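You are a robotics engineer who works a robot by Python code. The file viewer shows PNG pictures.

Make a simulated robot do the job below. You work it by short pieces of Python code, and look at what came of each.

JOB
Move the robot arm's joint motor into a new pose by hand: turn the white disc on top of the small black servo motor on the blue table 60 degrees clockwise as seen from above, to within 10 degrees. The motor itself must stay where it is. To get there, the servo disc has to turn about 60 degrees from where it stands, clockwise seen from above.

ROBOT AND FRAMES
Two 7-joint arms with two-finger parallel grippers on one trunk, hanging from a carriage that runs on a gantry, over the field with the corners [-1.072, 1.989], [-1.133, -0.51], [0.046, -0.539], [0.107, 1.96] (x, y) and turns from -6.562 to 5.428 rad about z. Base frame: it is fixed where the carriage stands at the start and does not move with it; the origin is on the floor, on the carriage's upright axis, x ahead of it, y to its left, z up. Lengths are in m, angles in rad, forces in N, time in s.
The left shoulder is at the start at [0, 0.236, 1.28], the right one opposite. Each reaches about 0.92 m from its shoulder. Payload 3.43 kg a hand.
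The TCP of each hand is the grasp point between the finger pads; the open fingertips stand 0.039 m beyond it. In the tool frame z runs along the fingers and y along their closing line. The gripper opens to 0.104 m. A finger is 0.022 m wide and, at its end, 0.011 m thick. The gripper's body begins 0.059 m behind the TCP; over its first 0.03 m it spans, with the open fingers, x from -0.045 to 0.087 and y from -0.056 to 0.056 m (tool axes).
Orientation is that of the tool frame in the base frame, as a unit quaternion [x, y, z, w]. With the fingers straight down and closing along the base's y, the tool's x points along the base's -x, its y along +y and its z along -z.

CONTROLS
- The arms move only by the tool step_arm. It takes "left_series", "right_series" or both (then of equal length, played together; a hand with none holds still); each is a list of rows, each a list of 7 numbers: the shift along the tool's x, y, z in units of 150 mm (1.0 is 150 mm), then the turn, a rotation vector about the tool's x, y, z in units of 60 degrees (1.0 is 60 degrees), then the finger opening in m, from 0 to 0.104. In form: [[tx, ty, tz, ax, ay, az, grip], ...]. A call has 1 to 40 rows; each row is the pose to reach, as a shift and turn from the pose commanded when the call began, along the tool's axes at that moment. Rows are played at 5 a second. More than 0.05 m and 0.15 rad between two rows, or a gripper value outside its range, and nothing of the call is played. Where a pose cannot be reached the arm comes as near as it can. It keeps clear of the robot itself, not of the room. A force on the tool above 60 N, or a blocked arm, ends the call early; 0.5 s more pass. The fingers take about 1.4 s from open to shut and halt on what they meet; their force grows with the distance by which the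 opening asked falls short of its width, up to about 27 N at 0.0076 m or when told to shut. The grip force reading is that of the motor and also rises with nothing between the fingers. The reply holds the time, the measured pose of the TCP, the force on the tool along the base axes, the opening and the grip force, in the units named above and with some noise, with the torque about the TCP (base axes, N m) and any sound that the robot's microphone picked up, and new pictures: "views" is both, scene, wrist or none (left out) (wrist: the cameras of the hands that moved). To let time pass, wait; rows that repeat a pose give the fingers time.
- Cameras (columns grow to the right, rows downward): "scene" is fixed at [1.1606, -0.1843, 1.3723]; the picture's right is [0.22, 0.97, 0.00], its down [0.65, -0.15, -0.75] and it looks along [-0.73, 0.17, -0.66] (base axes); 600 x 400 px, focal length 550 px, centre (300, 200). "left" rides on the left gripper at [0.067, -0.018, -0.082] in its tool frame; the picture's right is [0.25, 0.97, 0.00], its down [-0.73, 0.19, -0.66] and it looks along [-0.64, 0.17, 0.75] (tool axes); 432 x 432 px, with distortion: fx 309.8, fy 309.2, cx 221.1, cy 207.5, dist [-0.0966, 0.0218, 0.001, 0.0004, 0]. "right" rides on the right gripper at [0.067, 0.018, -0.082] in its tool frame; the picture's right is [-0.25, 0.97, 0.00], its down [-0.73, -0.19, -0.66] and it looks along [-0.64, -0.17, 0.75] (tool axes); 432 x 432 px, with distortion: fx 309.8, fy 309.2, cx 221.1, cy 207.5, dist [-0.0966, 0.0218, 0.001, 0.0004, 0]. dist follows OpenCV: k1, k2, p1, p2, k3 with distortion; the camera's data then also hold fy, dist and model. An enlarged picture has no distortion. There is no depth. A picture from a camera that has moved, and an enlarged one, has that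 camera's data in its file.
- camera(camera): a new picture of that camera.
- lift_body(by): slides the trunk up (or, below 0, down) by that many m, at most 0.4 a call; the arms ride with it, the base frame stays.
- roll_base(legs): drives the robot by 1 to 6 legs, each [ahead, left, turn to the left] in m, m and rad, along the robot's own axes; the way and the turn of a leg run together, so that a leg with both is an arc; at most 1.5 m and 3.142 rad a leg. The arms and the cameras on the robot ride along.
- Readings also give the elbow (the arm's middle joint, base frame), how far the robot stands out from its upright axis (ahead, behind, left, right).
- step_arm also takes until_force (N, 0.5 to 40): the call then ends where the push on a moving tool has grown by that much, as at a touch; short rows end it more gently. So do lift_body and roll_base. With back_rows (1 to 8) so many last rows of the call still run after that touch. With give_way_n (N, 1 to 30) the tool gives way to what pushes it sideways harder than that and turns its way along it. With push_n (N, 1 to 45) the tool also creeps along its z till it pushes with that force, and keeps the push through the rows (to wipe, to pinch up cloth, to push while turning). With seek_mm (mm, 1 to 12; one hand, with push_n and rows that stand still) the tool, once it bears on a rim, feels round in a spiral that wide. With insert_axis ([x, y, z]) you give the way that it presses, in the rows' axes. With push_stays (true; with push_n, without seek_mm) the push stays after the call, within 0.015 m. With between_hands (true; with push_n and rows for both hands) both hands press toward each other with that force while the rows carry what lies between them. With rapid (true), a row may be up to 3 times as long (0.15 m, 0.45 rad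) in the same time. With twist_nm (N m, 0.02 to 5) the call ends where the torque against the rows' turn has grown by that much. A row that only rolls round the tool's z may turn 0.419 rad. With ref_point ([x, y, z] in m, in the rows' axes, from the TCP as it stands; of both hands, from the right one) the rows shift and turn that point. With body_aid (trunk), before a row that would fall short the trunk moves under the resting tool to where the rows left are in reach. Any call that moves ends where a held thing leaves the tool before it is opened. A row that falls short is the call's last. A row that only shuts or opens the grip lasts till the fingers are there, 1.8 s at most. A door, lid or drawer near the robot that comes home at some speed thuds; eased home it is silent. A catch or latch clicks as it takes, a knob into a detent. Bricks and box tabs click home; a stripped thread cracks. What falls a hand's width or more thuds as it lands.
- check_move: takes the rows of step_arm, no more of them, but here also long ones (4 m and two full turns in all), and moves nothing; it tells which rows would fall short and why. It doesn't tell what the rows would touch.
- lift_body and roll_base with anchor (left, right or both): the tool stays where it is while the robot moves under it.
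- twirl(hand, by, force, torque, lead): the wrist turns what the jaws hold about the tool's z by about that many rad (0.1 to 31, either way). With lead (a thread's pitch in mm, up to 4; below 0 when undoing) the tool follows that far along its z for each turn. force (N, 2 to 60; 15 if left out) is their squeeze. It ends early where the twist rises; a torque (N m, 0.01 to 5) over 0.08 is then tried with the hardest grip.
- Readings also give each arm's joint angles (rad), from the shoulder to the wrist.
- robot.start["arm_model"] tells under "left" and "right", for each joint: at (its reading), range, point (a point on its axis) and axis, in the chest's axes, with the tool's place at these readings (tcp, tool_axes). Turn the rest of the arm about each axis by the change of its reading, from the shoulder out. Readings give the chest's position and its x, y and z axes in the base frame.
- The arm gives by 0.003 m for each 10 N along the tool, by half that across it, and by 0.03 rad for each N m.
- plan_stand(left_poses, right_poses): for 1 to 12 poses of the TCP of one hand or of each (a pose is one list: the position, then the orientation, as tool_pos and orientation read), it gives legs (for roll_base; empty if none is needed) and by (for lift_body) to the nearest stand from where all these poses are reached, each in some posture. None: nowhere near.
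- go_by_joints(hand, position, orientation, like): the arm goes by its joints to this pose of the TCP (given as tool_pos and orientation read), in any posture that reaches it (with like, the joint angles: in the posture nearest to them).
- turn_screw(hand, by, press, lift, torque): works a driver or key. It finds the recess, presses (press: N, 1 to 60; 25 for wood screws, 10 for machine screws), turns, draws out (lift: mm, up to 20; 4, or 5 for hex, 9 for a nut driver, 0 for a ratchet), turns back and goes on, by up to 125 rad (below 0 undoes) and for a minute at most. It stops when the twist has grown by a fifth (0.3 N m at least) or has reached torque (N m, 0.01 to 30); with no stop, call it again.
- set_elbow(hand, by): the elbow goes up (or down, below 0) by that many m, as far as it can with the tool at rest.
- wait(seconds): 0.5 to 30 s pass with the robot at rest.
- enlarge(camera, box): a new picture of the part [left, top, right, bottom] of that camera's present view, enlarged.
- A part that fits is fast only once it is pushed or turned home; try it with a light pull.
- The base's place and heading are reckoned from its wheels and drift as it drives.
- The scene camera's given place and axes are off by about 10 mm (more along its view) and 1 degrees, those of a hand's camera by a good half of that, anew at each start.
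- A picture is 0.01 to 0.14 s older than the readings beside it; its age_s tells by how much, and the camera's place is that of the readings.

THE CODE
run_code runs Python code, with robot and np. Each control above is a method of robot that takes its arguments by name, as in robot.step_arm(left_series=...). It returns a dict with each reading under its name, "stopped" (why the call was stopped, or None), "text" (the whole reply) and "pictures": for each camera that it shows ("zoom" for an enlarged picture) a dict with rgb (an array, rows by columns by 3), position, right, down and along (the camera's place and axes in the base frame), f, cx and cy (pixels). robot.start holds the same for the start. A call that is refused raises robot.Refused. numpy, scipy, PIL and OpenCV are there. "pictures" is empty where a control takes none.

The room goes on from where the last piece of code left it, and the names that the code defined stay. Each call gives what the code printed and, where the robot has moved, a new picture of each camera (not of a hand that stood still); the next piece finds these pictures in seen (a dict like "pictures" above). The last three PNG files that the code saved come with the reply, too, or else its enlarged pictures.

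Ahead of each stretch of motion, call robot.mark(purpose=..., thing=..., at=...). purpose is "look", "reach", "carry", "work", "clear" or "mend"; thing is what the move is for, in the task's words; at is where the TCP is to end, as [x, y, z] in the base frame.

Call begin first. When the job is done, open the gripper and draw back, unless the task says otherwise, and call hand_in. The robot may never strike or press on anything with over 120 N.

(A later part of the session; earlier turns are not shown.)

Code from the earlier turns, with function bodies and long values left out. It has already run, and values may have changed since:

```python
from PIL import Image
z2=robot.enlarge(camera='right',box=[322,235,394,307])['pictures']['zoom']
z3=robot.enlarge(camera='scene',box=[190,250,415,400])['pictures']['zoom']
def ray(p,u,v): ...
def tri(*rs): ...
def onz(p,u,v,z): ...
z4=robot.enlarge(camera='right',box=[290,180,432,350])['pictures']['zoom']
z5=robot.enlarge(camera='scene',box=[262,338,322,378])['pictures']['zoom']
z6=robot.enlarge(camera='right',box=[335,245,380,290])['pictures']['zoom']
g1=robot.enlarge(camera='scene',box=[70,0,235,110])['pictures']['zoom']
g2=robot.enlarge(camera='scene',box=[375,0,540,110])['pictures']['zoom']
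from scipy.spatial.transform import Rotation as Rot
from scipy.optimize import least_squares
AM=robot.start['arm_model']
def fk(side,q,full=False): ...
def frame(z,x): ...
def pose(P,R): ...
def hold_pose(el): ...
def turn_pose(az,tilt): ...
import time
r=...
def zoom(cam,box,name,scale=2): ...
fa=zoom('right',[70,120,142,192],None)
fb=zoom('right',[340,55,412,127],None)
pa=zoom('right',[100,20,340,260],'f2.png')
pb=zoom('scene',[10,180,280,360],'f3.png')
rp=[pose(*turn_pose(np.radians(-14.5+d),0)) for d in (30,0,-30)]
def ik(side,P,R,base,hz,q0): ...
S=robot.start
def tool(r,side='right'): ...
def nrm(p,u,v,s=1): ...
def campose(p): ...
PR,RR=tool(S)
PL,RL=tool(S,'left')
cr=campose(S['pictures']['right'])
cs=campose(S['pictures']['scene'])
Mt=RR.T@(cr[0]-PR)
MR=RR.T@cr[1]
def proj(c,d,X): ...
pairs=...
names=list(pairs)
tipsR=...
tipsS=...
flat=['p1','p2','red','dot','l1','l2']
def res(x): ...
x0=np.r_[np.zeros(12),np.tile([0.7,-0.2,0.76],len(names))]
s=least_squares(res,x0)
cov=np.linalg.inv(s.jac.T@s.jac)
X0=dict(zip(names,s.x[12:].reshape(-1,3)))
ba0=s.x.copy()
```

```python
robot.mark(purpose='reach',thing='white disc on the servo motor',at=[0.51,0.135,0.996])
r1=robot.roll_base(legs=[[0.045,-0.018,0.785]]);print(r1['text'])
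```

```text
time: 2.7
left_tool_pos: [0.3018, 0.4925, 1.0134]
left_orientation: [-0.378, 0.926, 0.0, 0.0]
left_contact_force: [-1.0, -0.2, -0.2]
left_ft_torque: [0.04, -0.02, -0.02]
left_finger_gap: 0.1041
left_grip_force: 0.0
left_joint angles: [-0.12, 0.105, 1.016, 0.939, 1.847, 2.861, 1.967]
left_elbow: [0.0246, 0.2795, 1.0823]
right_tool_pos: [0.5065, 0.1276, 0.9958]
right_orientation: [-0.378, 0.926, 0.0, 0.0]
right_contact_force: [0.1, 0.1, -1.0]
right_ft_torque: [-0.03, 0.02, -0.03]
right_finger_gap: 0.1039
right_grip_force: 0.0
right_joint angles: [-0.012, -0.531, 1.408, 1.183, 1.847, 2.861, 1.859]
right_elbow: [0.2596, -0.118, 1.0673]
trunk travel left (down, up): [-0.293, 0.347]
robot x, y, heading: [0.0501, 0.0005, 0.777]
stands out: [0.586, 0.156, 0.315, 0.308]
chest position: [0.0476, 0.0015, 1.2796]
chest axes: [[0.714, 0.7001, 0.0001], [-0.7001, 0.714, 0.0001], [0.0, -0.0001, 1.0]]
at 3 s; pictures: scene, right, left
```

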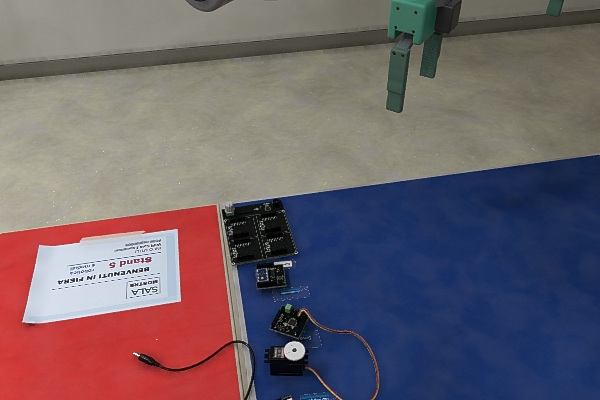

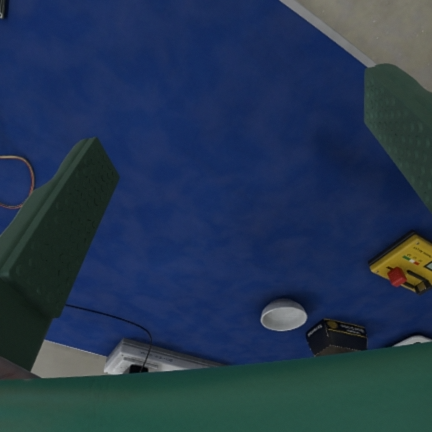

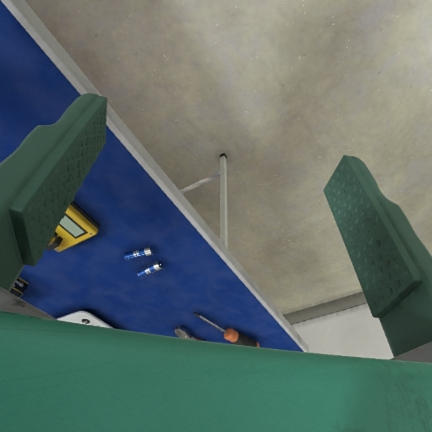

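```python
def row(P0,R0,P,R,g):
    return [float(v) for v in np.r_[R0.T@(P-P0)/0.15,Rot.from_matrix(R0.T@R).as_rotvec()/np.radians(60),g]]
def Rdown(az): return turn_pose(np.radians(az),0)[1]
C=X0['C'].copy()
P0,R0=tool(r1)
h1=zoom('scene',[365,45,470,115],'h1.png')
Pa=np.array([C[0],C[1],0.865])
n=16;rows=[]
Pm=np.array([C[0]-0.02,C[1]+0.017,0.96])
for i in range(1,n+1):
    t=i/n;t=0.5*t+0.5*(3*t*t-2*t**3)
    P=(1-t)**2*P0+2*t*(1-t)*Pm+t*t*Pa
    rows.append(row(P0,R0,P,Rdown(44.4+(55-44.4)*t),0.104+(0.042-0.104)*min(1,t*1.3)))
print(np.max(np.linalg.norm(np.diff(np.vstack([np.zeros(3),np.array(rows)[:,:3]]),axis=0),axis=1))*0.15)
Pg=np.array([C[0],C[1],0.8285])
ex=[row(P0,R0,Pg,Rdown(a),0.042) for a in (55,35,15,-5,-12)]+[row(P0,R0,Pg+[0,0,0.1],Rdown(-5),0.042)]
print(robot.check_move(right_series=rows+ex)['text'])
for a,b in [((303,158),(500,315)),((430,217),(575,358)),((497,340),(738,320))]:
    print(tri(ray(z3,*a),ray(z4,b[0]/2,b[1]/2)))
```

```text
0.03737944058634474
every row is in reach
(array([ 0.7226, -0.0773,  0.7809]), [0.0023460425046418973, 0.0023460425046419224])
(array([ 0.767 , -0.0349,  0.7699]), [0.009364677905480621, 0.00936467790548074])
(array([0.8066, 0.0114, 0.7301]), [0.01496314380800843, 0.014963143808008509])
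at 3 s; pictures: scene, h1.png
```

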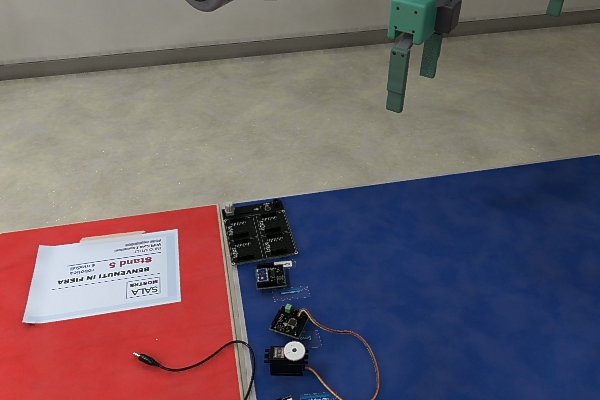

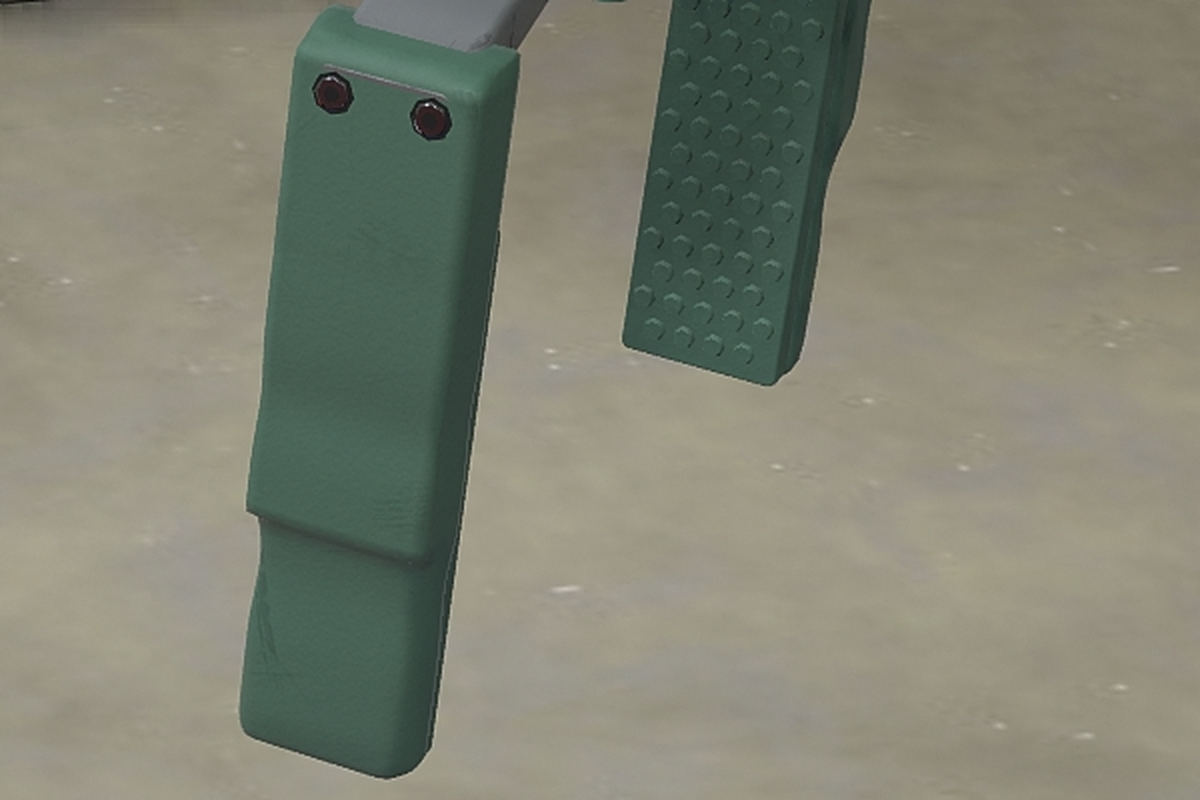

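```python
robot.mark(purpose='reach',thing='white disc on the servo motor',at=[float(v) for v in Pa])
r2=robot.step_arm(right_series=rows,views='both');print(r2['text'])
a1=zoom('scene',[235,300,355,380],'a1.png')
a2=zoom('right',[130,70,320,260],'a2.png',3)
```

```text
time: 6.4
left_tool_pos: [0.3016, 0.4925, 1.0133]
left_orientation: [-0.378, 0.926, 0.0, 0.0]
left_contact_force: [0.2, -1.1, -0.6]
left_ft_torque: [0.02, 0.01, 0.03]
left_finger_gap: 0.1041
left_grip_force: 0.1
left_joint angles: [-0.12, 0.106, 1.002, 0.949, 1.854, 2.852, 1.974]
left_elbow: [0.025, 0.2815, 1.0838]
right_tool_pos: [0.7885, -0.1073, 0.8643]
right_orientation: [-0.461, 0.888, 0.0, -0.001]
right_contact_force: [0.1, 0.0, 0.8]
right_ft_torque: [0.0, 0.0, 0.03]
right_finger_gap: 0.0419
right_grip_force: 0.1
right_joint angles: [0.672, 0.288, 0.693, 0.716, 2.424, 2.098, 1.571]
right_elbow: [0.412, -0.1454, 1.0688]
right joints allow a turn about the tool's z of: [1.396, -4.712]
trunk travel left (down, up): [-0.293, 0.347]
robot x, y, heading: [0.0501, 0.0005, 0.779]
stands out: [0.586, 0.1, 0.315, 0.656]
chest position: [0.0476, 0.0005, 1.2824]
chest axes: [[0.7138, 0.7004, -0.0001], [-0.7004, 0.7138, 0.0], [0.0001, 0.0, 1.0]]
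at 6 s; pictures: scene, right, a1.png, a2.png
```

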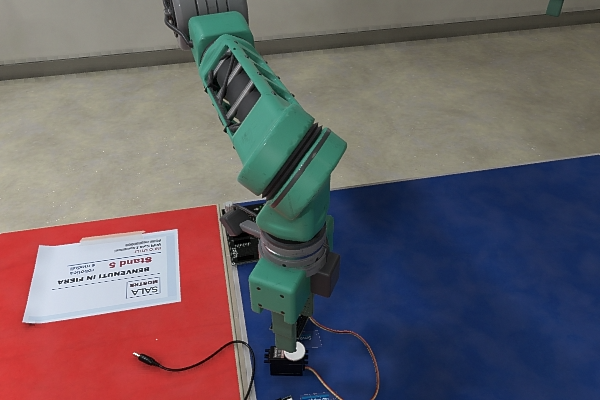

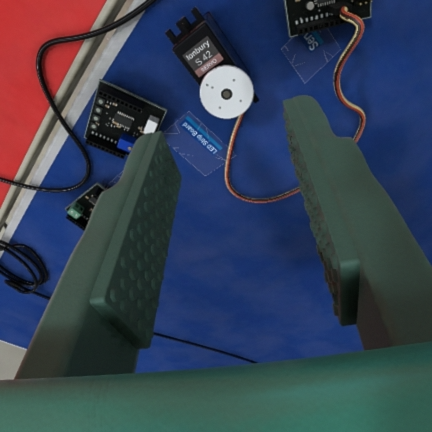

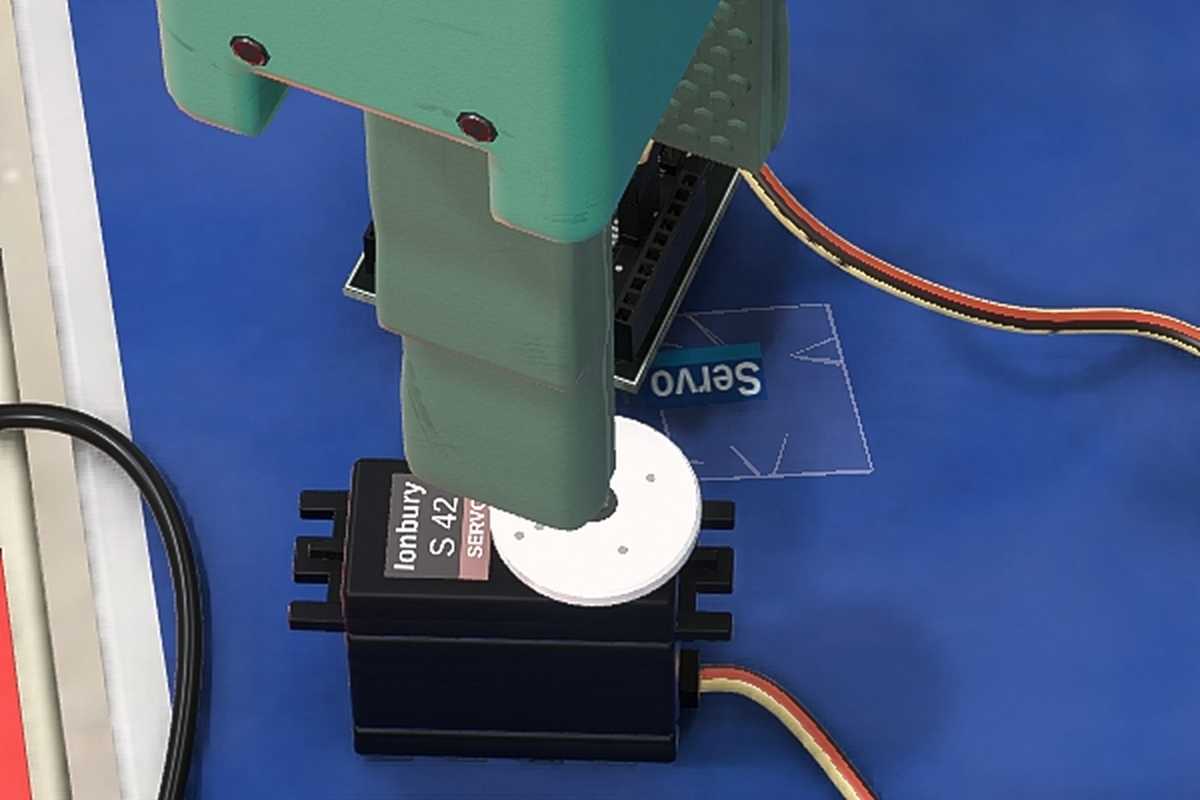

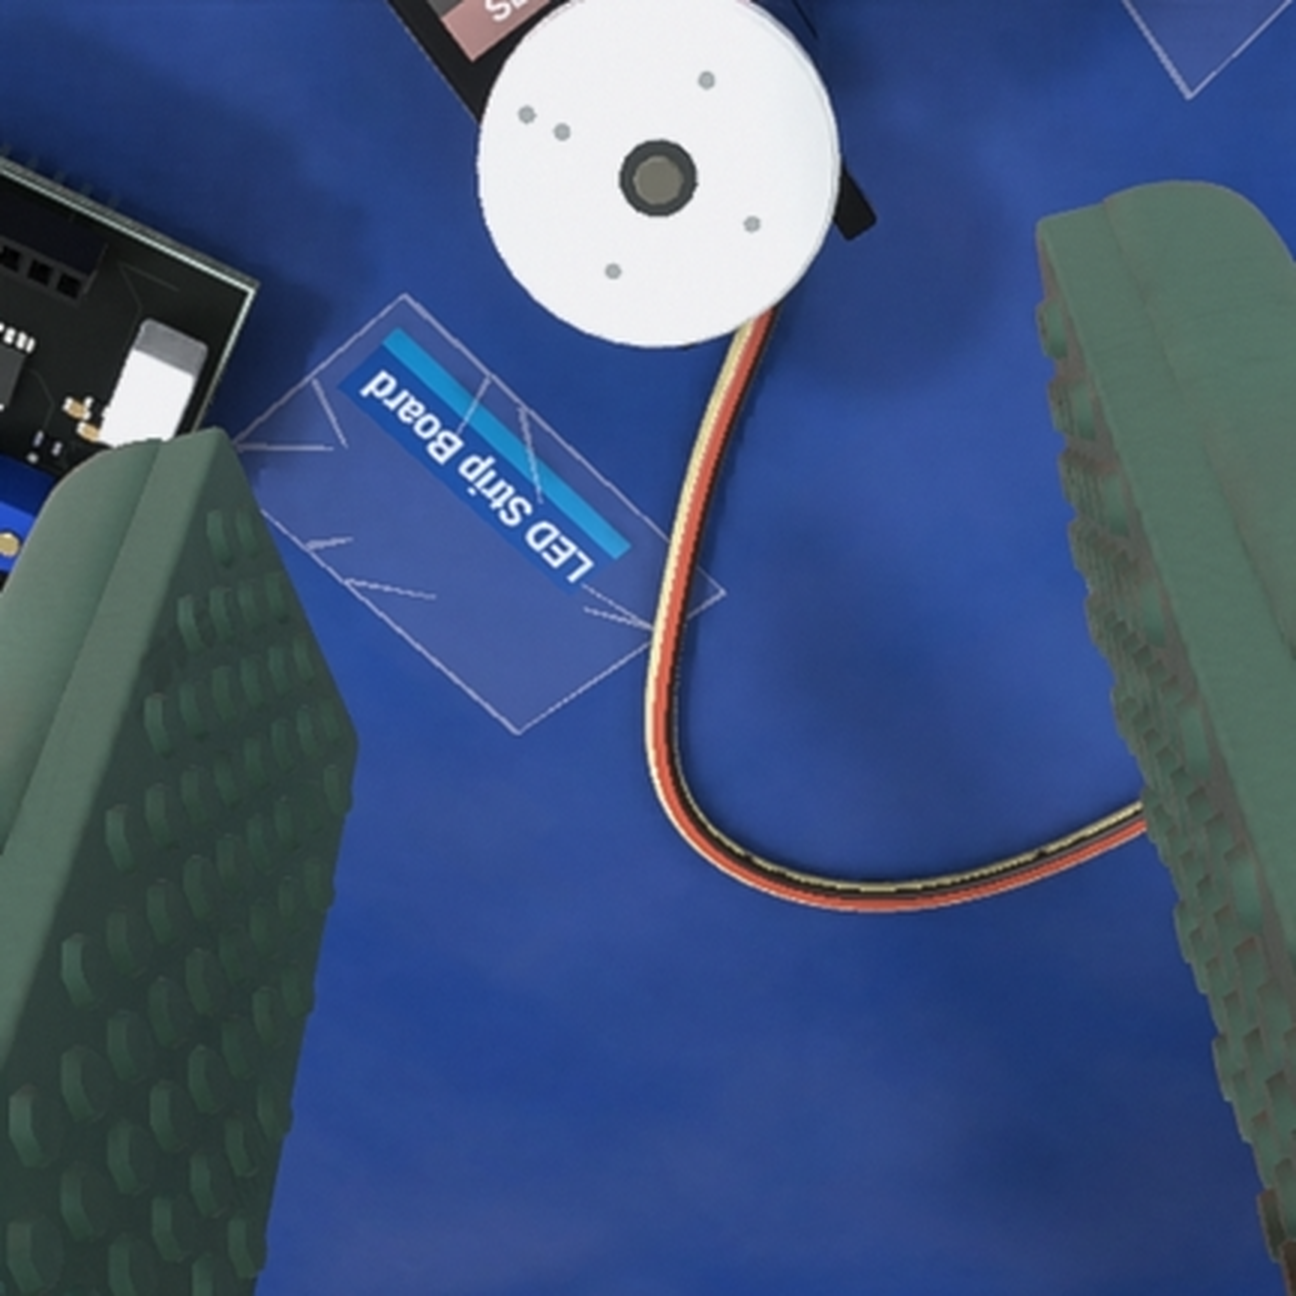

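```python
a3=zoom('right',[150,0,350,200],'a3.png',3)
P2,R2=tool(r2)
for p in (a2,a3,r2['pictures']['right'],fa,fb,pa,z6):
    c=campose(p);Pp,Rp=(P2,R2) if c[0][0]>0.6 else (PR,RR);print(Rp.T@(c[0]-Pp),Rot.from_matrix(MR.T@Rp.T@c[1]).as_rotvec())
```

```text
[ 0.0665  0.0174 -0.0808] [0.     0.0006 0.0006]
[ 0.0665  0.0174 -0.0808] [0.     0.0006 0.0006]
[ 0.0665  0.0174 -0.0808] [0.     0.0006 0.0006]
[ 0.0667  0.0179 -0.0809] [0. 0. 0.]
[ 0.0667  0.0179 -0.0809] [0. 0. 0.]
[ 0.0667  0.0179 -0.0809] [0. 0. 0.]
[ 0.0667  0.0179 -0.0809] [0. 0. 0.]
at 6 s; pictures: a3.png
```

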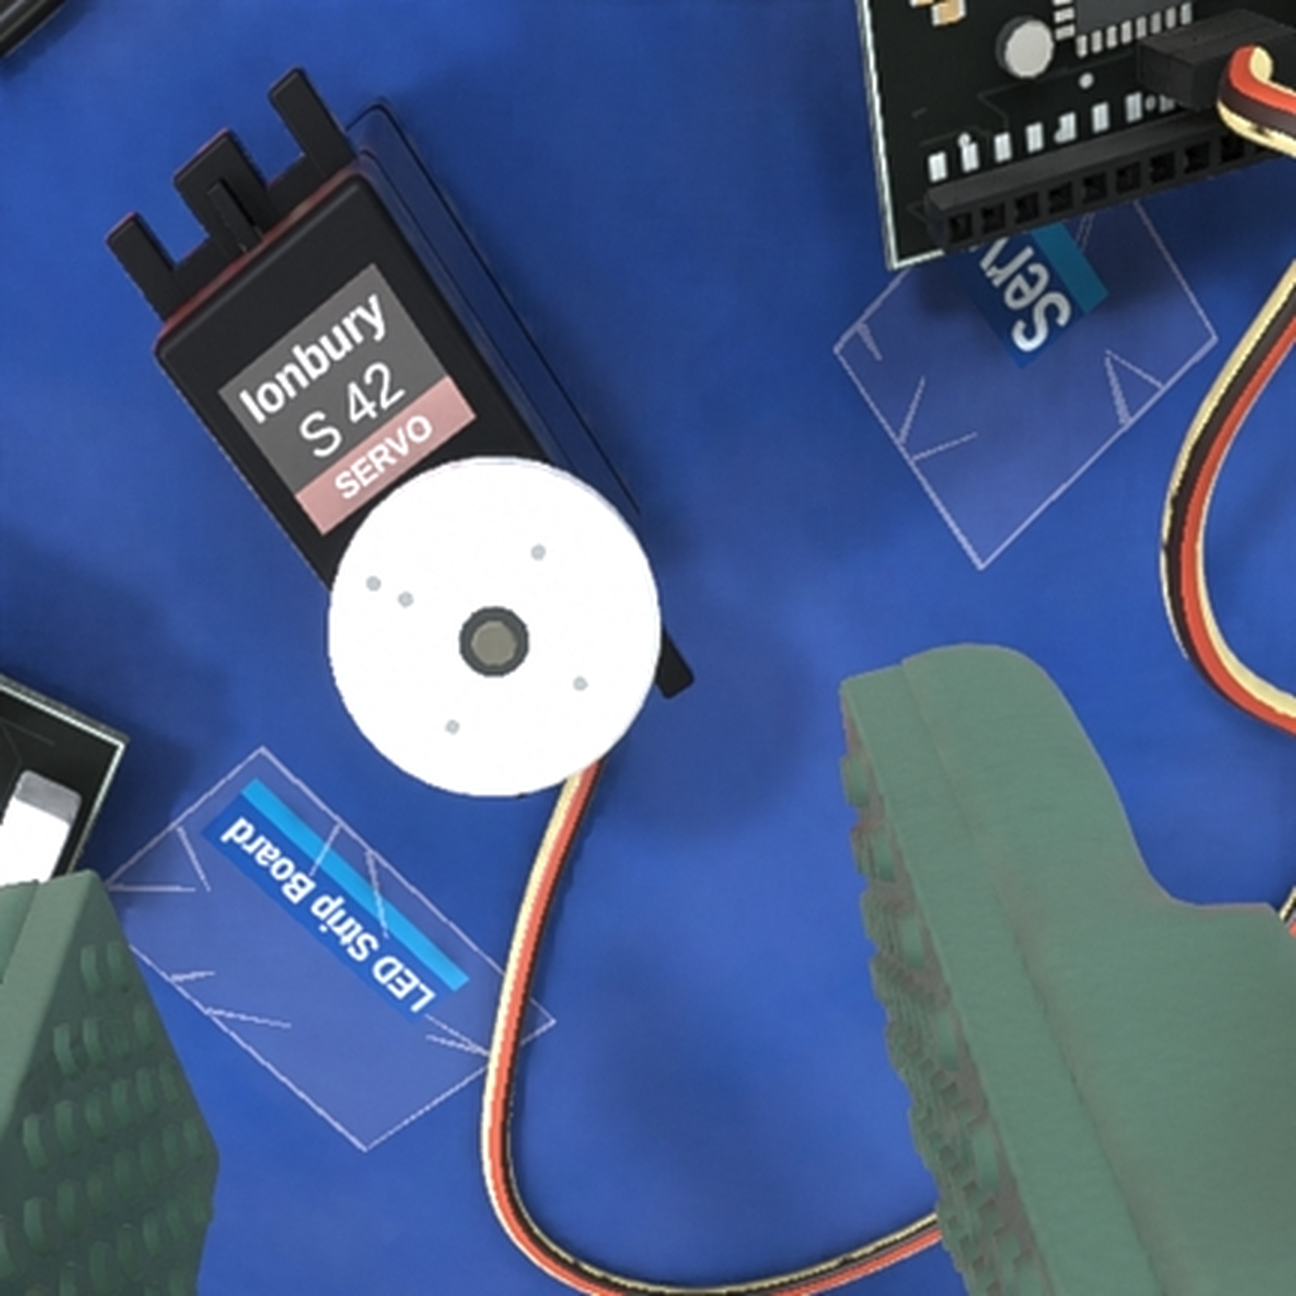

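```python
P1,R1=tool(r1)
obs=[] # (cam, toolview, name, meas, sigma)
for n,(a,b) in pairs.items(): obs+=[('s',None,n,a,0.0003 if n[0] in 'Cds' and n!='dot' else 0.0006),('r',0,n,b,0.001)]
for n,uv in dict(C=(494,641),d1=(373,583),d2=(405,599),d3=(580,684),d4=(538,552),d5=(452,727),s1=(373,262),s2=(219,390),s3=(324,535),t1=(983,569),t2=(1217,339),b1=(1023,367),b2=(1109,294),e1=(555,1021),e2=(365,1149)).items():
    obs.append(('r',2,n,nrm(a3,*uv,3),0.001))
for n,uv in dict(t1=(873,470),t2=(828,304),b1=(767,398),b2=(760,342)).items(): obs.append(('s',None,n,nrm(a1,*uv,2),0.0003))
obs.append(('r',0,'t1',nrm(z2,377,58,1),0.0015));obs.append(('s',None,'e1',nrm(z3,390,376,1),0.001))
N=list(dict.fromkeys(o[2] for o in obs if o[2]!='e2'));obs=[o for o in obs if o[2]!='e2']
fobs=[('r',0,1,-1,0.104,tipsR[0][1],0.003),('r',0,-1,-1,0.104,tipsR[1][1],0.003),('r',0,1,1,0.104,tipsR[2][1],0.003),('r',0,-1,1,0.104,tipsR[3][1],0.003),
 ('r',2,1,-1,0.0419,nrm(a2,223,424,3),0.003),('r',2,-1,-1,0.0419,nrm(a2,360,742,3),0.003),('r',2,1,1,0.0419,nrm(a2,1034,222,3),0.003),
 ('s',0,-1,-1,0.104,tipsS[0][1],0.0007),('s',0,-1,1,0.104,tipsS[1][1],0.0007),
 ('s',1,1,1,0.104,nrm(h1,621,346,2),0.0005),('s',1,-1,1,0.104,nrm(h1,775,387,2),0.0005),('s',2,-1,1,0.0419,nrm(a1,756,173,2),0.0005)]
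flat2=flat+['t1','t2','b1','b2','e1']
T=[(PR,RR),(P1,R1),(P2,R2)]
def unpack(x):
    ds,dr,bo,fg=x[:6],x[6:12],x[12:15],x[15:17];te=x[17:35].reshape(3,6);X=dict(zip(N,x[35:].reshape(-1,3)));TT=[]
    for i,(P,R) in enumerate(T):
        if i>0:
            Rb=Rot.from_euler('z',bo[2]).as_matrix();P=Rb@P+[bo[0],bo[1],0];R=Rb@R
        TT.append((P+te[i,:3],R@Rot.from_rotvec(te[i,3:]).as_matrix()))
    return ds,dr,bo,fg,te,X,TT
def hc(T): return (T[0]+T[1]@Mt,T[1]@MR)
def res2(x):
    ds,dr,bo,fg,te,X,TT=unpack(x);r=[]
    pj=lambda c,v,Q: proj(cs,ds,Q) if c=='s' else proj(hc(TT[v]),dr,Q)
    for c,v,n,m,sg in obs: r+=list((pj(c,v,X[n])-m)/sg)
    for c,v,sx,sy,g,m,sg in fobs: r+=list((pj(c,v,TT[v][0]+TT[v][1]@np.array([sx*(0.011+fg[0]),sy*(g/2+fg[1]),0.039]))-m)/sg)
    for t,m in tipsS[2:]: r+=list((proj(cs,ds,t)-m)/0.0015)
    zs=np.array([X[n][2] for n in flat2]);r+=list((zs-zs.mean())/0.0005)
    r+=list(ds[:3]/0.01)+list(ds[3:]/0.015)+list(dr[:3]/[0.005,0.005,0.01])+list(dr[3:]/0.01)+list(bo/[0.004,0.004,0.01])+list(fg/0.0007)+list((te/([0.0007]*3+[0.002]*3)).ravel())
    return np.array(r)
x0=np.r_[ba0[:12],np.zeros(23),np.concatenate([X0.get(n,np.array([0.78,-0.08,0.752])) for n in N])]
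s=least_squares(res2,x0,x_scale=0.001);ds,dr,bo,fg,te,X,TT=unpack(s.x)
print(s.cost,ds,dr,bo,fg,te,sep='\n');print(s.fun.round(1))
cov=np.linalg.inv(s.jac.T@s.jac)
def rel(x,n):
    u=unpack(x);return u[6][2][1].T@(u[5][n]-u[6][2][0])
for n in ['C','d1','d3','d4','d5','s1','s2','s3','t1']: print(n,X[n],rel(s.x,n))
J=np.array([(rel(s.x+1e-6*e,'C')-rel(s.x,'C'))/1e-6 for e in np.eye(len(s.x))]).T;print('sd',np.sqrt(np.diag(J@cov@J.T)))
```

```text
271.5857146410818
[-0.0002  0.015   0.0019  0.0171 -0.0045  0.0024]
[ 0.0002  0.0026  0.015   0.0033 -0.0256 -0.0007]
[ 0.0001  0.0025 -0.0039]
[-0.0005  0.0014]
[[-0.0007 -0.0014 -0.0012 -0.0033  0.0008 -0.0017]
 [ 0.0005  0.0004 -0.0004  0.0002 -0.0002  0.0002]
 [-0.0005 -0.0003  0.0014  0.0039 -0.0003 -0.0014]]
[  0.3  -0.1   0.4  -0.   -0.2   0.1   0.1   0.1  -0.1   0.1   0.1   0.2
   1.2  -0.4   0.8   0.2   0.5  -0.3   0.4  -0.3   0.6   0.1   0.6   0.7
  -1.8  -0.2  -0.5  -1.   -2.3   0.2  -0.9  -0.1  -0.4   0.   -1.3   0.2
   0.2   1.3  -0.2  -0.6  -0.2  -0.    0.2   0.   -0.2  -0.1   0.2  -0.1
   0.2   1.8  -0.1  -0.5  -0.1  -0.2   0.1   0.3  -0.    0.    0.   -0.
  -0.5   0.1   0.4  -0.1  -0.2   0.1   0.2  -0.2   0.1   0.   -0.1   0.
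  -0.3  -0.2   0.1   0.    0.1  -0.   -1.   -0.8  -0.5  -0.2  -0.3  -0.6
   0.7   1.    1.4   1.2   0.6   0.4  -0.6  -0.7  -0.8  -0.1  -0.4   0.2
  -0.5   0.1  -0.1  -0.4   0.8  -0.4   0.6  -1.1   0.   -0.8   0.2  -0.9
   0.5   1.    1.1   0.3  -2.5   7.8  -2.4   6.1   3.    6.3   3.    4.5
   2.9  -6.9   1.1 -10.5  -3.   -7.    0.4  -1.1   2.3  -1.    0.9  -0.2
  -1.3  -0.3   0.6   5.3   0.3  -0.3  -1.6   0.3  -2.1   0.1   1.3  -0.1
   1.5  -0.4   0.2   0.   -0.4  -0.8  -1.   -0.9   0.5  -0.    1.5   0.2
   1.1  -0.3   0.2   0.    0.5   1.5   0.3  -2.6  -0.1   0.    0.6  -0.4
  -0.7   2.   -1.   -1.9  -1.8  -1.7   0.4  -0.8   0.7   0.6  -0.6   0.1
  -0.1   0.1  -0.7  -0.5   1.9   1.9  -0.1  -0.7]
C [ 0.7873 -0.1096  0.7866] [ 0.0013 -0.0002  0.079 ]
d1 [ 0.7898 -0.1197  0.7865] [ 0.008  -0.0081  0.0791]
d3 [ 0.7855 -0.1021  0.7867] [-0.0038  0.0056  0.0789]
d4 [ 0.7798 -0.1114  0.7865] [0.007  0.0049 0.0791]
d5 [ 0.7948 -0.1078  0.7868] [-0.0046 -0.0053  0.0789]
s1 [ 0.7734 -0.1327  0.7804] [ 0.0281 -0.0021  0.0853]
s2 [ 0.7877 -0.1364  0.7805] [ 0.0229 -0.016   0.0852]
s3 [ 0.7912 -0.124   0.7807] [ 0.0108 -0.0117  0.085 ]
t1 [ 0.763  -0.0674  0.7451] [-0.0193  0.0441  0.1204]
sd [0.0002 0.0002 0.0005]
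at 6 s; pictures: none, as the robot has not moved
```

```python
def res3(y):
    x=y[1:];ext=y[0]
    ds,dr,bo,fg,te,X,TT=unpack(x);r=[]
    pj=lambda c,v,Q: proj(cs,ds,Q) if c=='s' else proj(hc(TT[v]),dr,Q)
    for c,v,n,m,sg in obs: r+=list((pj(c,v,X[n])-m)/sg)
    for c,v,sx,sy,g,m,sg in fobs: r+=list((pj(c,v,TT[v][0]+TT[v][1]@np.array([sx*(0.011+fg[0]),sy*(g/2+fg[1]),0.039+(ext if g<0.1 else 0)]))-m)/sg)
    for t,m in tipsS[2:]: r+=list((proj(cs,ds,t)-m)/0.0015)
    zs=np.array([X[n][2] for n in flat2]);r+=list((zs-zs.mean())/0.0005)
    r+=list(ds[:3]/0.01)+list(ds[3:]/0.015)+list(dr[:3]/[0.005,0.005,0.01])+list(dr[3:]/0.01)+list(bo/[0.004,0.004,0.01])+list(fg/0.0007)+list((te/([0.0007]*3+[0.002]*3)).ravel())
    return np.array(r)
s3=least_squares(res3,np.r_[0.01,x0],x_scale=0.001);ds,dr,bo,fg,te,X,TT=unpack(s3.x[1:])
print(s3.cost,'ext',s3.x[0],ds,dr,bo,fg,te,sep='\n');print(s3.fun.round(1))
cov=np.linalg.inv(s3.jac.T@s3.jac)
for n in ['C','d1','d3','d4','d5','s1','s2','s3','t1']: print(n,X[n],rel(s3.x[1:],n))
f=lambda y: rel(y[1:],'C')-[0,0,y[0]+0.039]
J=np.array([(f(s3.x+1e-6*e)-f(s3.x))/1e-6 for e in np.eye(len(s3.x))]).T;print(f(s3.x),'sd',np.sqrt(np.diag(J@cov@J.T)))
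```

```text
9.43407475550207
ext
-0.011489363245267448
[ 0.0042  0.005   0.0054  0.0068 -0.0094  0.0026]
[-0.0008  0.0048  0.0148  0.002  -0.0179 -0.0026]
[ 0.      0.0012 -0.0013]
[-0.0003  0.0005]
[[ 0.0002 -0.0003 -0.0002  0.0001 -0.0003  0.0008]
 [ 0.0003  0.0001 -0.0004  0.0002 -0.0001  0.    ]
 [-0.0003 -0.     -0.      0.      0.0005 -0.0004]]
[-0.3  0.1  0.1 -0.2 -0.  -0.   0.1 -0.1 -0.2  0.1  0.  -0.   0.   0.
  0.2  0.  -0.   0.1  0.1  0.1 -0.2  0.1  0.2  0.  -0.2  0.   0.3 -0.1
 -0.3 -0.   0.  -0.2  0.4 -0.2 -1.  -0.1 -0.1  0.1  0.  -0.1 -0.2 -0.1
  0.2  0.1  0.1  0.1 -0.2  0.1  0.1 -0.3 -0.   0.1  0.1  0.  -0.1 -0.
  0.4 -0.1 -0.2  0.  -0.2  0.1  0.2 -0.  -0.2  0.1  0.1 -0.2  0.1  0.
 -0.1  0.   0.1  0.2 -0.  -0.   0.1  0.1 -0.  -0.1  0.  -0.   0.1  0.
 -0.   0.   0.1  0.2 -0.1  0.1  0.  -0.4 -0.1 -0.   0.   0.1  0.  -0.
 -0.2 -0.2  0.4  0.1  0.1 -0.1 -0.1 -0.  -0.   0.  -0.4  0.9  0.7 -0.3
 -0.5 -0.1 -0.3 -0.   0.2 -0.1  0.  -0.3  0.4  0.2  0.5  0.4 -0.5 -0.
  0.1 -0.3 -0.1  0.2  0.4 -0.4 -0.5  0.   0.4  0.1  0.8  0.5 -0.3  0.8
 -0.8  0.3  0.1 -0.1 -0.2  0.1  0.2  0.   0.  -0.  -0.1  0.   0.1  0.4
  0.5  0.5  0.5 -0.6  0.2 -0.2  1.   1.5  0.2 -1.8 -0.3  0.   0.3 -0.1
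 -0.4  0.7  0.3 -0.4 -0.3  0.1 -0.1  0.4  0.4  0.1 -0.5  0.1 -0.1  0.
 -0.4 -0.  -0.1  0.   0.2 -0.2]
C [ 0.7872 -0.1084  0.7923] [ 0.0015 -0.      0.0719]
d1 [ 0.7897 -0.1183  0.7923] [ 0.0081 -0.0078  0.072 ]
d3 [ 0.7854 -0.1012  0.7924] [-0.0035  0.0056  0.0719]
d4 [ 0.78   -0.1102  0.7924] [0.0071 0.0048 0.0719]
d5 [ 0.7945 -0.1066  0.7924] [-0.0043 -0.005   0.0719]
s1 [ 0.7739 -0.131   0.7865] [ 0.0276 -0.0022  0.0779]
s2 [ 0.7878 -0.1346  0.7864] [ 0.0225 -0.0156  0.0779]
s3 [ 0.791  -0.1225  0.7865] [ 0.0107 -0.0113  0.0778]
t1 [ 0.7634 -0.0668  0.7507] [-0.0189  0.0433  0.1136]
[ 0.0015 -0.      0.0444] sd [0.0002 0.0002 0.0005]
at 6 s; pictures: none, as the robot has not moved
```

```python
d=np.array([0.0015,0,0.0503])
robot.mark(purpose='reach',thing='white disc on the servo motor',at=[float(v) for v in P2+R2@d])
rows=[[d[0]/0.15*min(1,t*1.6),0,d[2]/0.15*t,0,0,0,0.032] for t in (0.12,0.3,0.5,0.68,0.82,0.92,0.98,1.0)]
r3=robot.step_arm(right_series=rows,views='both');print(r3['text'])
b1=zoom('scene',[245,315,345,382],'b1.png')
b2=zoom('right',[140,50,320,230],'b2.png',3)
```

```text
time: 8.4
left_tool_pos: [0.3016, 0.4924, 1.0133]
left_orientation: [-0.378, 0.926, 0.0, 0.0]
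left_contact_force: [0.0, -0.7, -0.1]
left_ft_torque: [-0.04, 0.0, -0.02]
left_finger_gap: 0.1041
left_grip_force: 0.2
left_joint angles: [-0.12, 0.106, 1.002, 0.949, 1.854, 2.852, 1.974]
left_elbow: [0.025, 0.2815, 1.0838]
right_tool_pos: [0.7862, -0.1098, 0.814]
right_orientation: [-0.461, 0.888, 0.0, -0.001]
right_contact_force: [-0.4, 0.8, 1.0]
right_ft_torque: [0.01, 0.0, -0.03]
right_finger_gap: 0.0319
right_grip_force: 0.1
right_joint angles: [0.675, 0.314, 0.583, 0.7, 2.505, 1.95, 1.648]
right_elbow: [0.4149, -0.1472, 1.0597]
right joints allow a turn about the tool's z of: [1.396, -4.712]
trunk travel left (down, up): [-0.296, 0.344]
robot x, y, heading: [0.0501, 0.0005, 0.779]
stands out: [0.586, 0.1, 0.315, 0.656]
chest position: [0.0477, 0.0005, 1.2823]
chest axes: [[0.7138, 0.7004, 0.0], [-0.7004, 0.7138, 0.0], [0.0, 0.0, 1.0]]
at 8 s; pictures: scene, right, b1.png, b2.png
```

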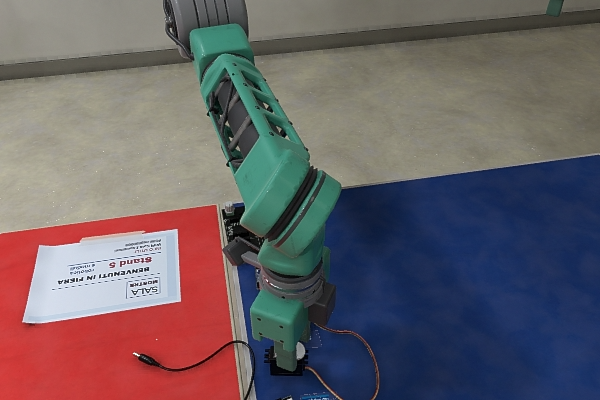

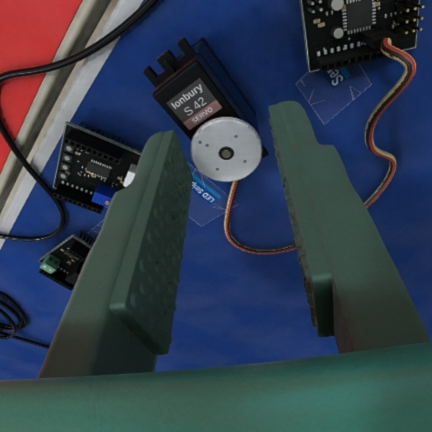

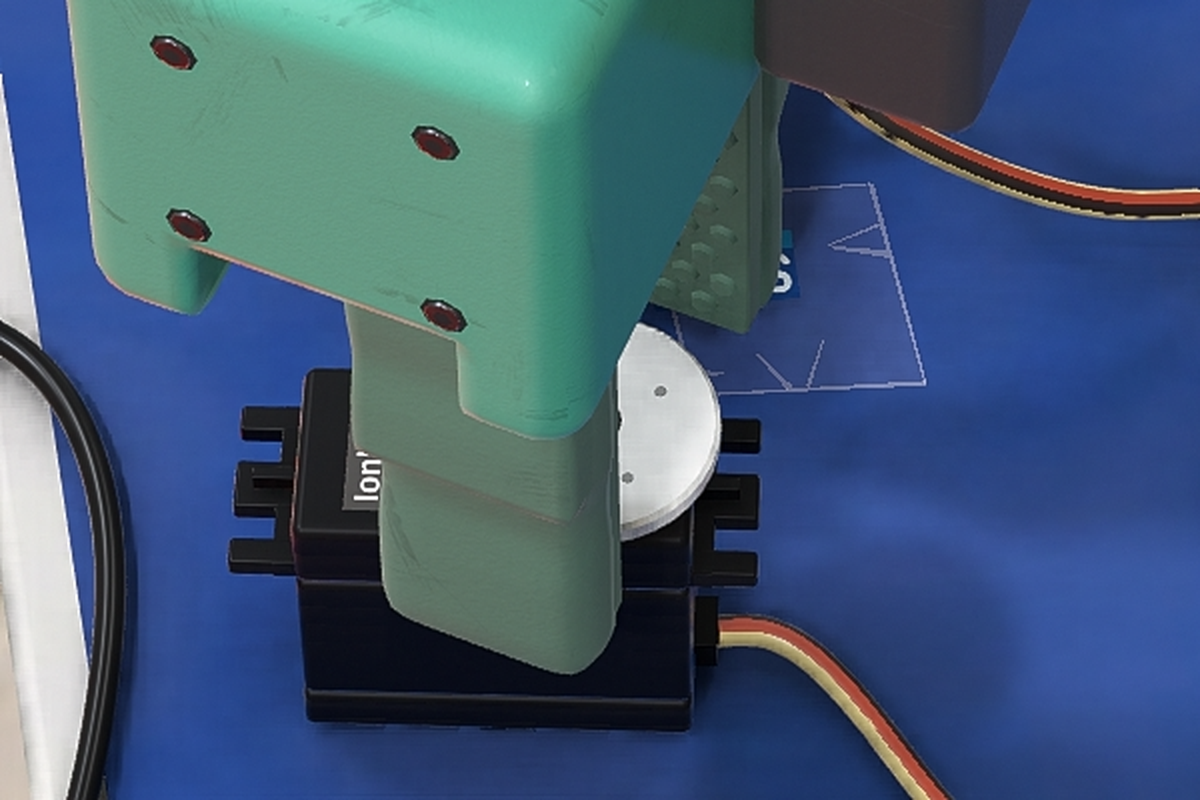

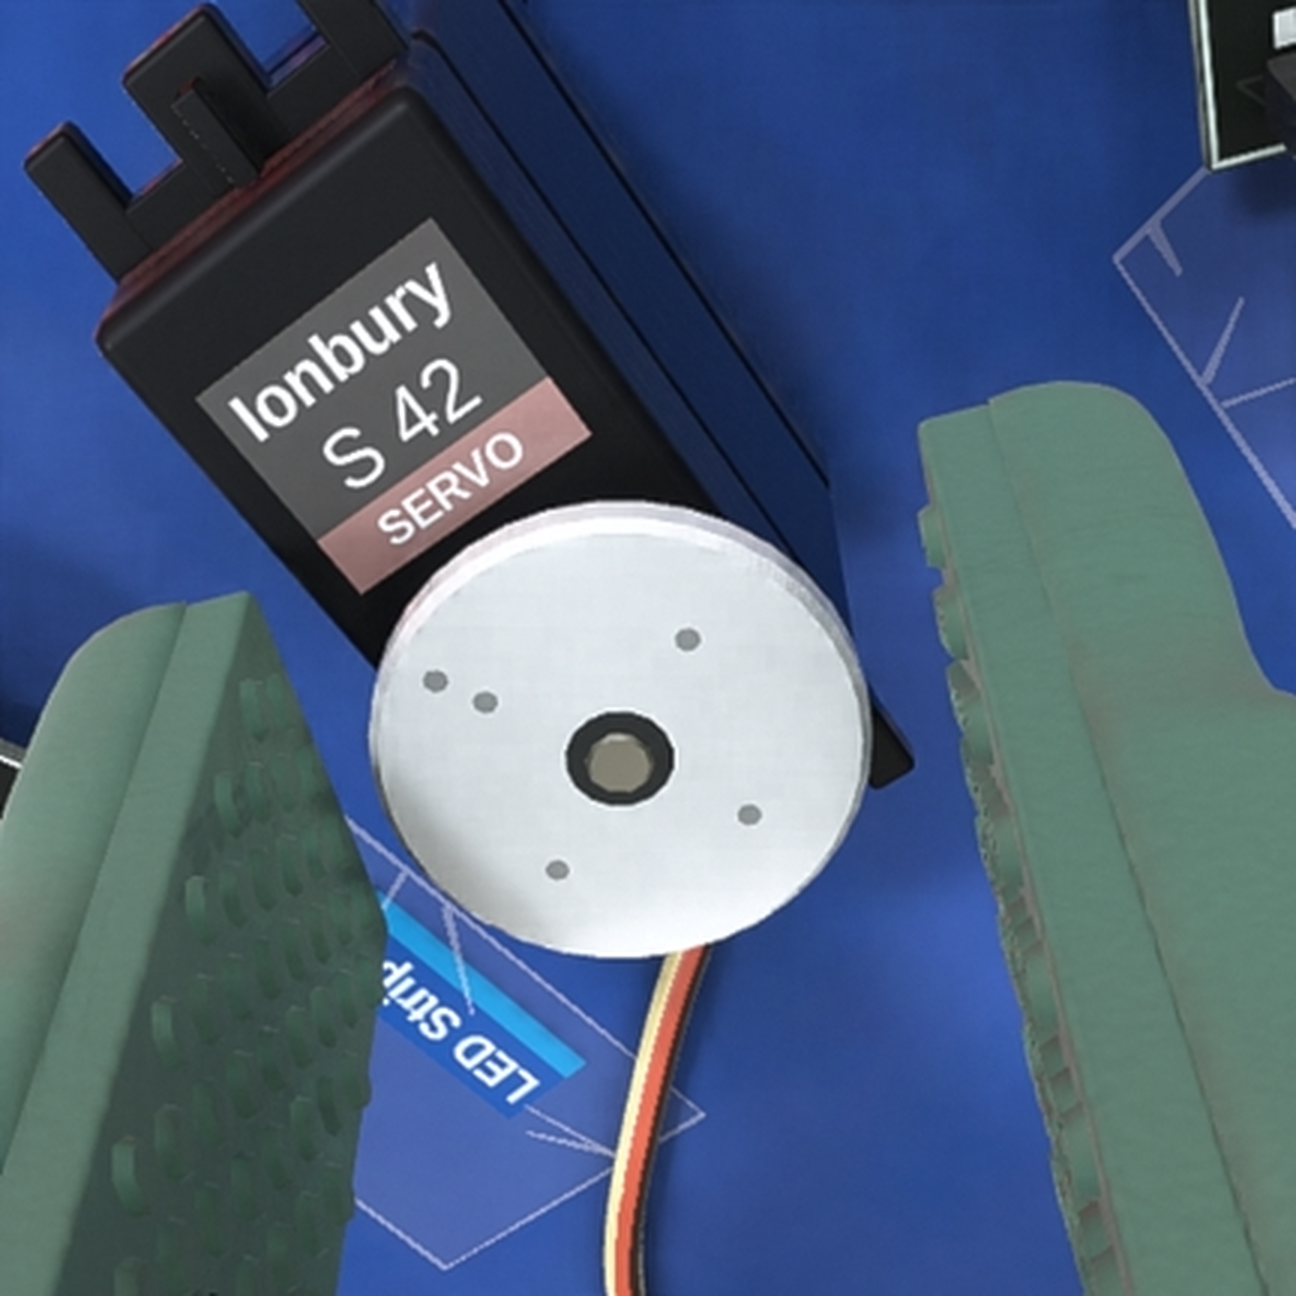

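```python
P3,R3=tool(r3)
T=[(PR,RR),(P1,R1),(P2,R2),(P3,R3)]
for n,uv in dict(C=(620,759),d1=(435,681),d2=(485,702),d3=(749,815),d4=(687,639),d5=(557,870),s1=(431,218),s2=(196,399),s3=(362,594),e1=(705,1115)).items():
    obs.append(('r',3,n,nrm(b2,*uv,3),0.001))
fobs+=[('r',3,1,-1,0.0319,nrm(b2,250,588,3),0.003),('r',3,-1,-1,0.0319,nrm(b2,390,925,3),0.003),('r',3,1,1,0.0319,nrm(b2,917,422,3),0.003),('s',3,-1,1,0.0319,nrm(b1,747,335,2),0.0005)]
def unpack(x):
    k=17+6*len(T)
    ds,dr,bo,fg=x[:6],x[6:12],x[12:15],x[15:17];te=x[17:k].reshape(-1,6);X=dict(zip(N,x[k:].reshape(-1,3)));TT=[]
    for i,(P,R) in enumerate(T):
        if i>0:
            Rb=Rot.from_euler('z',bo[2]).as_matrix();P=Rb@P+[bo[0],bo[1],0];R=Rb@R
        TT.append((P+te[i,:3],R@Rot.from_rotvec(te[i,3:]).as_matrix()))
    return ds,dr,bo,fg,te,X,TT
def res4(y):
    x=y[2:];ext=[0,0,y[0],y[1]]
    ds,dr,bo,fg,te,X,TT=unpack(x);r=[]
    pj=lambda c,v,Q: proj(cs,ds,Q) if c=='s' else proj(hc(TT[v]),dr,Q)
    for c,v,n,m,sg in obs: r+=list((pj(c,v,X[n])-m)/sg)
    for c,v,sx,sy,g,m,sg in fobs: r+=list((pj(c,v,TT[v][0]+TT[v][1]@np.array([sx*(0.011+fg[0]),sy*(g/2+fg[1]),0.039+ext[v]]))-m)/sg)
    for t,m in tipsS[2:]: r+=list((proj(cs,ds,t)-m)/0.0015)
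    zs=np.array([X[n][2] for n in flat2]);r+=list((zs-zs.mean())/0.0005)
    r+=list(ds[:3]/0.01)+list(ds[3:]/0.015)+list(dr[:3]/[0.005,0.005,0.01])+list(dr[3:]/0.01)+list(bo/[0.004,0.004,0.01])+list(fg/0.0007)+list((te/([0.0005]*3+[0.0015]*3)).ravel())
    return np.array(r)
y0=np.r_[s3.x[0],-0.013,s3.x[1:36],np.zeros(6),s3.x[36:]]
s4=least_squares(res4,y0,x_scale=0.001);ds,dr,bo,fg,te,X,TT=unpack(s4.x[2:])
print(s4.cost,'tip z',s4.x[:2]+0.039,dr,te,sep='\n')
for n in ['C','d1','d3','d4','d5','s1','s2','s3','t1']: print(n,X[n],TT[3][1].T@(X[n]-TT[3][0]))
co=Mt+MR@dr[:3];cR=MR@Rot.from_rotvec(dr[3:]).as_matrix()
def intool(m,z):
    d=cR@np.r_[m,1];return co+d*(z-co[2])/d[2]
cz=(TT[3][1].T@(X['C']-TT[3][0]))
for uv in [(370,735),(872,735),(620,958),(612,517),(612,533)]: q=intool(nrm(b2,*uv,3),cz[2]+0.0005);print(q,np.linalg.norm((q-cz)[:2]))
for dz in (0.002,0.0025,0.003,0.0035): q=intool(nrm(b2,612,499,3),cz[2]+dz);print(dz,np.linalg.norm((q-cz)[:2]))
v=X['d1']-X['d3'];a_start=np.degrees(np.arctan2(v[1],v[0]));v=X['s3']-X['s2'];print(a_start,np.degrees(np.arctan2(v[1],v[0])))
```

```text
12.223755218374592
tip z
[0.0276 0.0259]
[-0.0007  0.0049  0.0145  0.0022 -0.0184 -0.0028]
[[ 0.0001 -0.0003 -0.0001  0.     -0.0001  0.0005]
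 [ 0.0002 -0.     -0.0003  0.0002 -0.0001  0.    ]
 [-0.0001 -0.0003 -0.0003  0.0001  0.0003 -0.0004]
 [-0.0001  0.0003  0.0003 -0.0001 -0.0001  0.0002]]
C [ 0.7873 -0.1083  0.7922] [-0.0013 -0.0008  0.0222]
d1 [ 0.7898 -0.1182  0.7921] [ 0.0053 -0.0086  0.0222]
d3 [ 0.7855 -0.101   0.7922] [-0.0062  0.0048  0.0221]
d4 [ 0.7801 -0.1101  0.7921] [0.0044 0.004  0.0222]
d5 [ 0.7946 -0.1065  0.7921] [-0.007  -0.0057  0.0222]
s1 [ 0.774  -0.1309  0.7863] [ 0.0249 -0.0029  0.0281]
s2 [ 0.7879 -0.1345  0.7862] [ 0.0198 -0.0164  0.0281]
s3 [ 0.7912 -0.1223  0.7862] [ 0.008  -0.0121  0.0281]
t1 [ 0.7635 -0.0667  0.7505] [-0.0216  0.0426  0.0639]
[ 0.003  -0.0128  0.0227] 0.012753217228781099
[-0.0034  0.0118  0.0227] 0.012781628101598153
[-0.0137 -0.0041  0.0227] 0.01285992333758842
[0.0112 0.002  0.0227] 0.012810068857302612
[0.0104 0.0018 0.0227] 0.012007536160038815
0.002 0.013021842540883588
0.0025 0.012794756332480646
0.003 0.012567678583902588
0.0035 0.01234060976215342
-75.86437526876374 75.135221047594
at 8 s; pictures: none, as the robot has not moved
```

```python
d=np.array([-0.0012,-0.0007,0.0017])
robot.mark(purpose='reach',thing='white disc on the servo motor',at=[float(v) for v in P3+R3@d])
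b=[float(v) for v in d/0.15]+[0,0,0]
r4=robot.step_arm(right_series=[b+[0.032],b+[0.018]],views='both');print(r4['text'])
c1=zoom('scene',[245,315,345,382],'c1.png')
c2=zoom('right',[140,50,320,230],'c2.png',3)
```

```text
time: 9.5
left_tool_pos: [0.3017, 0.4925, 1.0133]
left_orientation: [-0.377, 0.926, -0.001, 0.0]
left_contact_force: [0.0, 0.3, 0.6]
left_ft_torque: [0.0, -0.01, -0.02]
left_finger_gap: 0.1041
left_grip_force: 0.1
left_joint angles: [-0.12, 0.106, 1.002, 0.949, 1.854, 2.852, 1.974]
left_elbow: [0.025, 0.2815, 1.0838]
right_tool_pos: [0.7886, -0.1082, 0.8117]
right_orientation: [-0.461, 0.888, 0.0, -0.001]
right_contact_force: [0.3, -0.8, 0.0]
right_ft_torque: [-0.01, 0.0, -0.02]
right_finger_gap: 0.0258
right_grip_force: 21.2
right_joint angles: [0.674, 0.325, 0.572, 0.691, 2.51, 1.939, 1.655]
right_elbow: [0.4145, -0.1444, 1.0563]
right joints allow a turn about the tool's z of: [1.396, -4.712]
trunk travel left (down, up): [-0.296, 0.344]
robot x, y, heading: [0.0501, 0.0005, 0.779]
stands out: [0.586, 0.1, 0.315, 0.657]
chest position: [0.0477, 0.0005, 1.2823]
chest axes: [[0.7138, 0.7003, 0.0], [-0.7003, 0.7138, 0.0], [0.0, 0.0, 1.0]]
at 10 s; pictures: scene, right, c1.png, c2.png
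```

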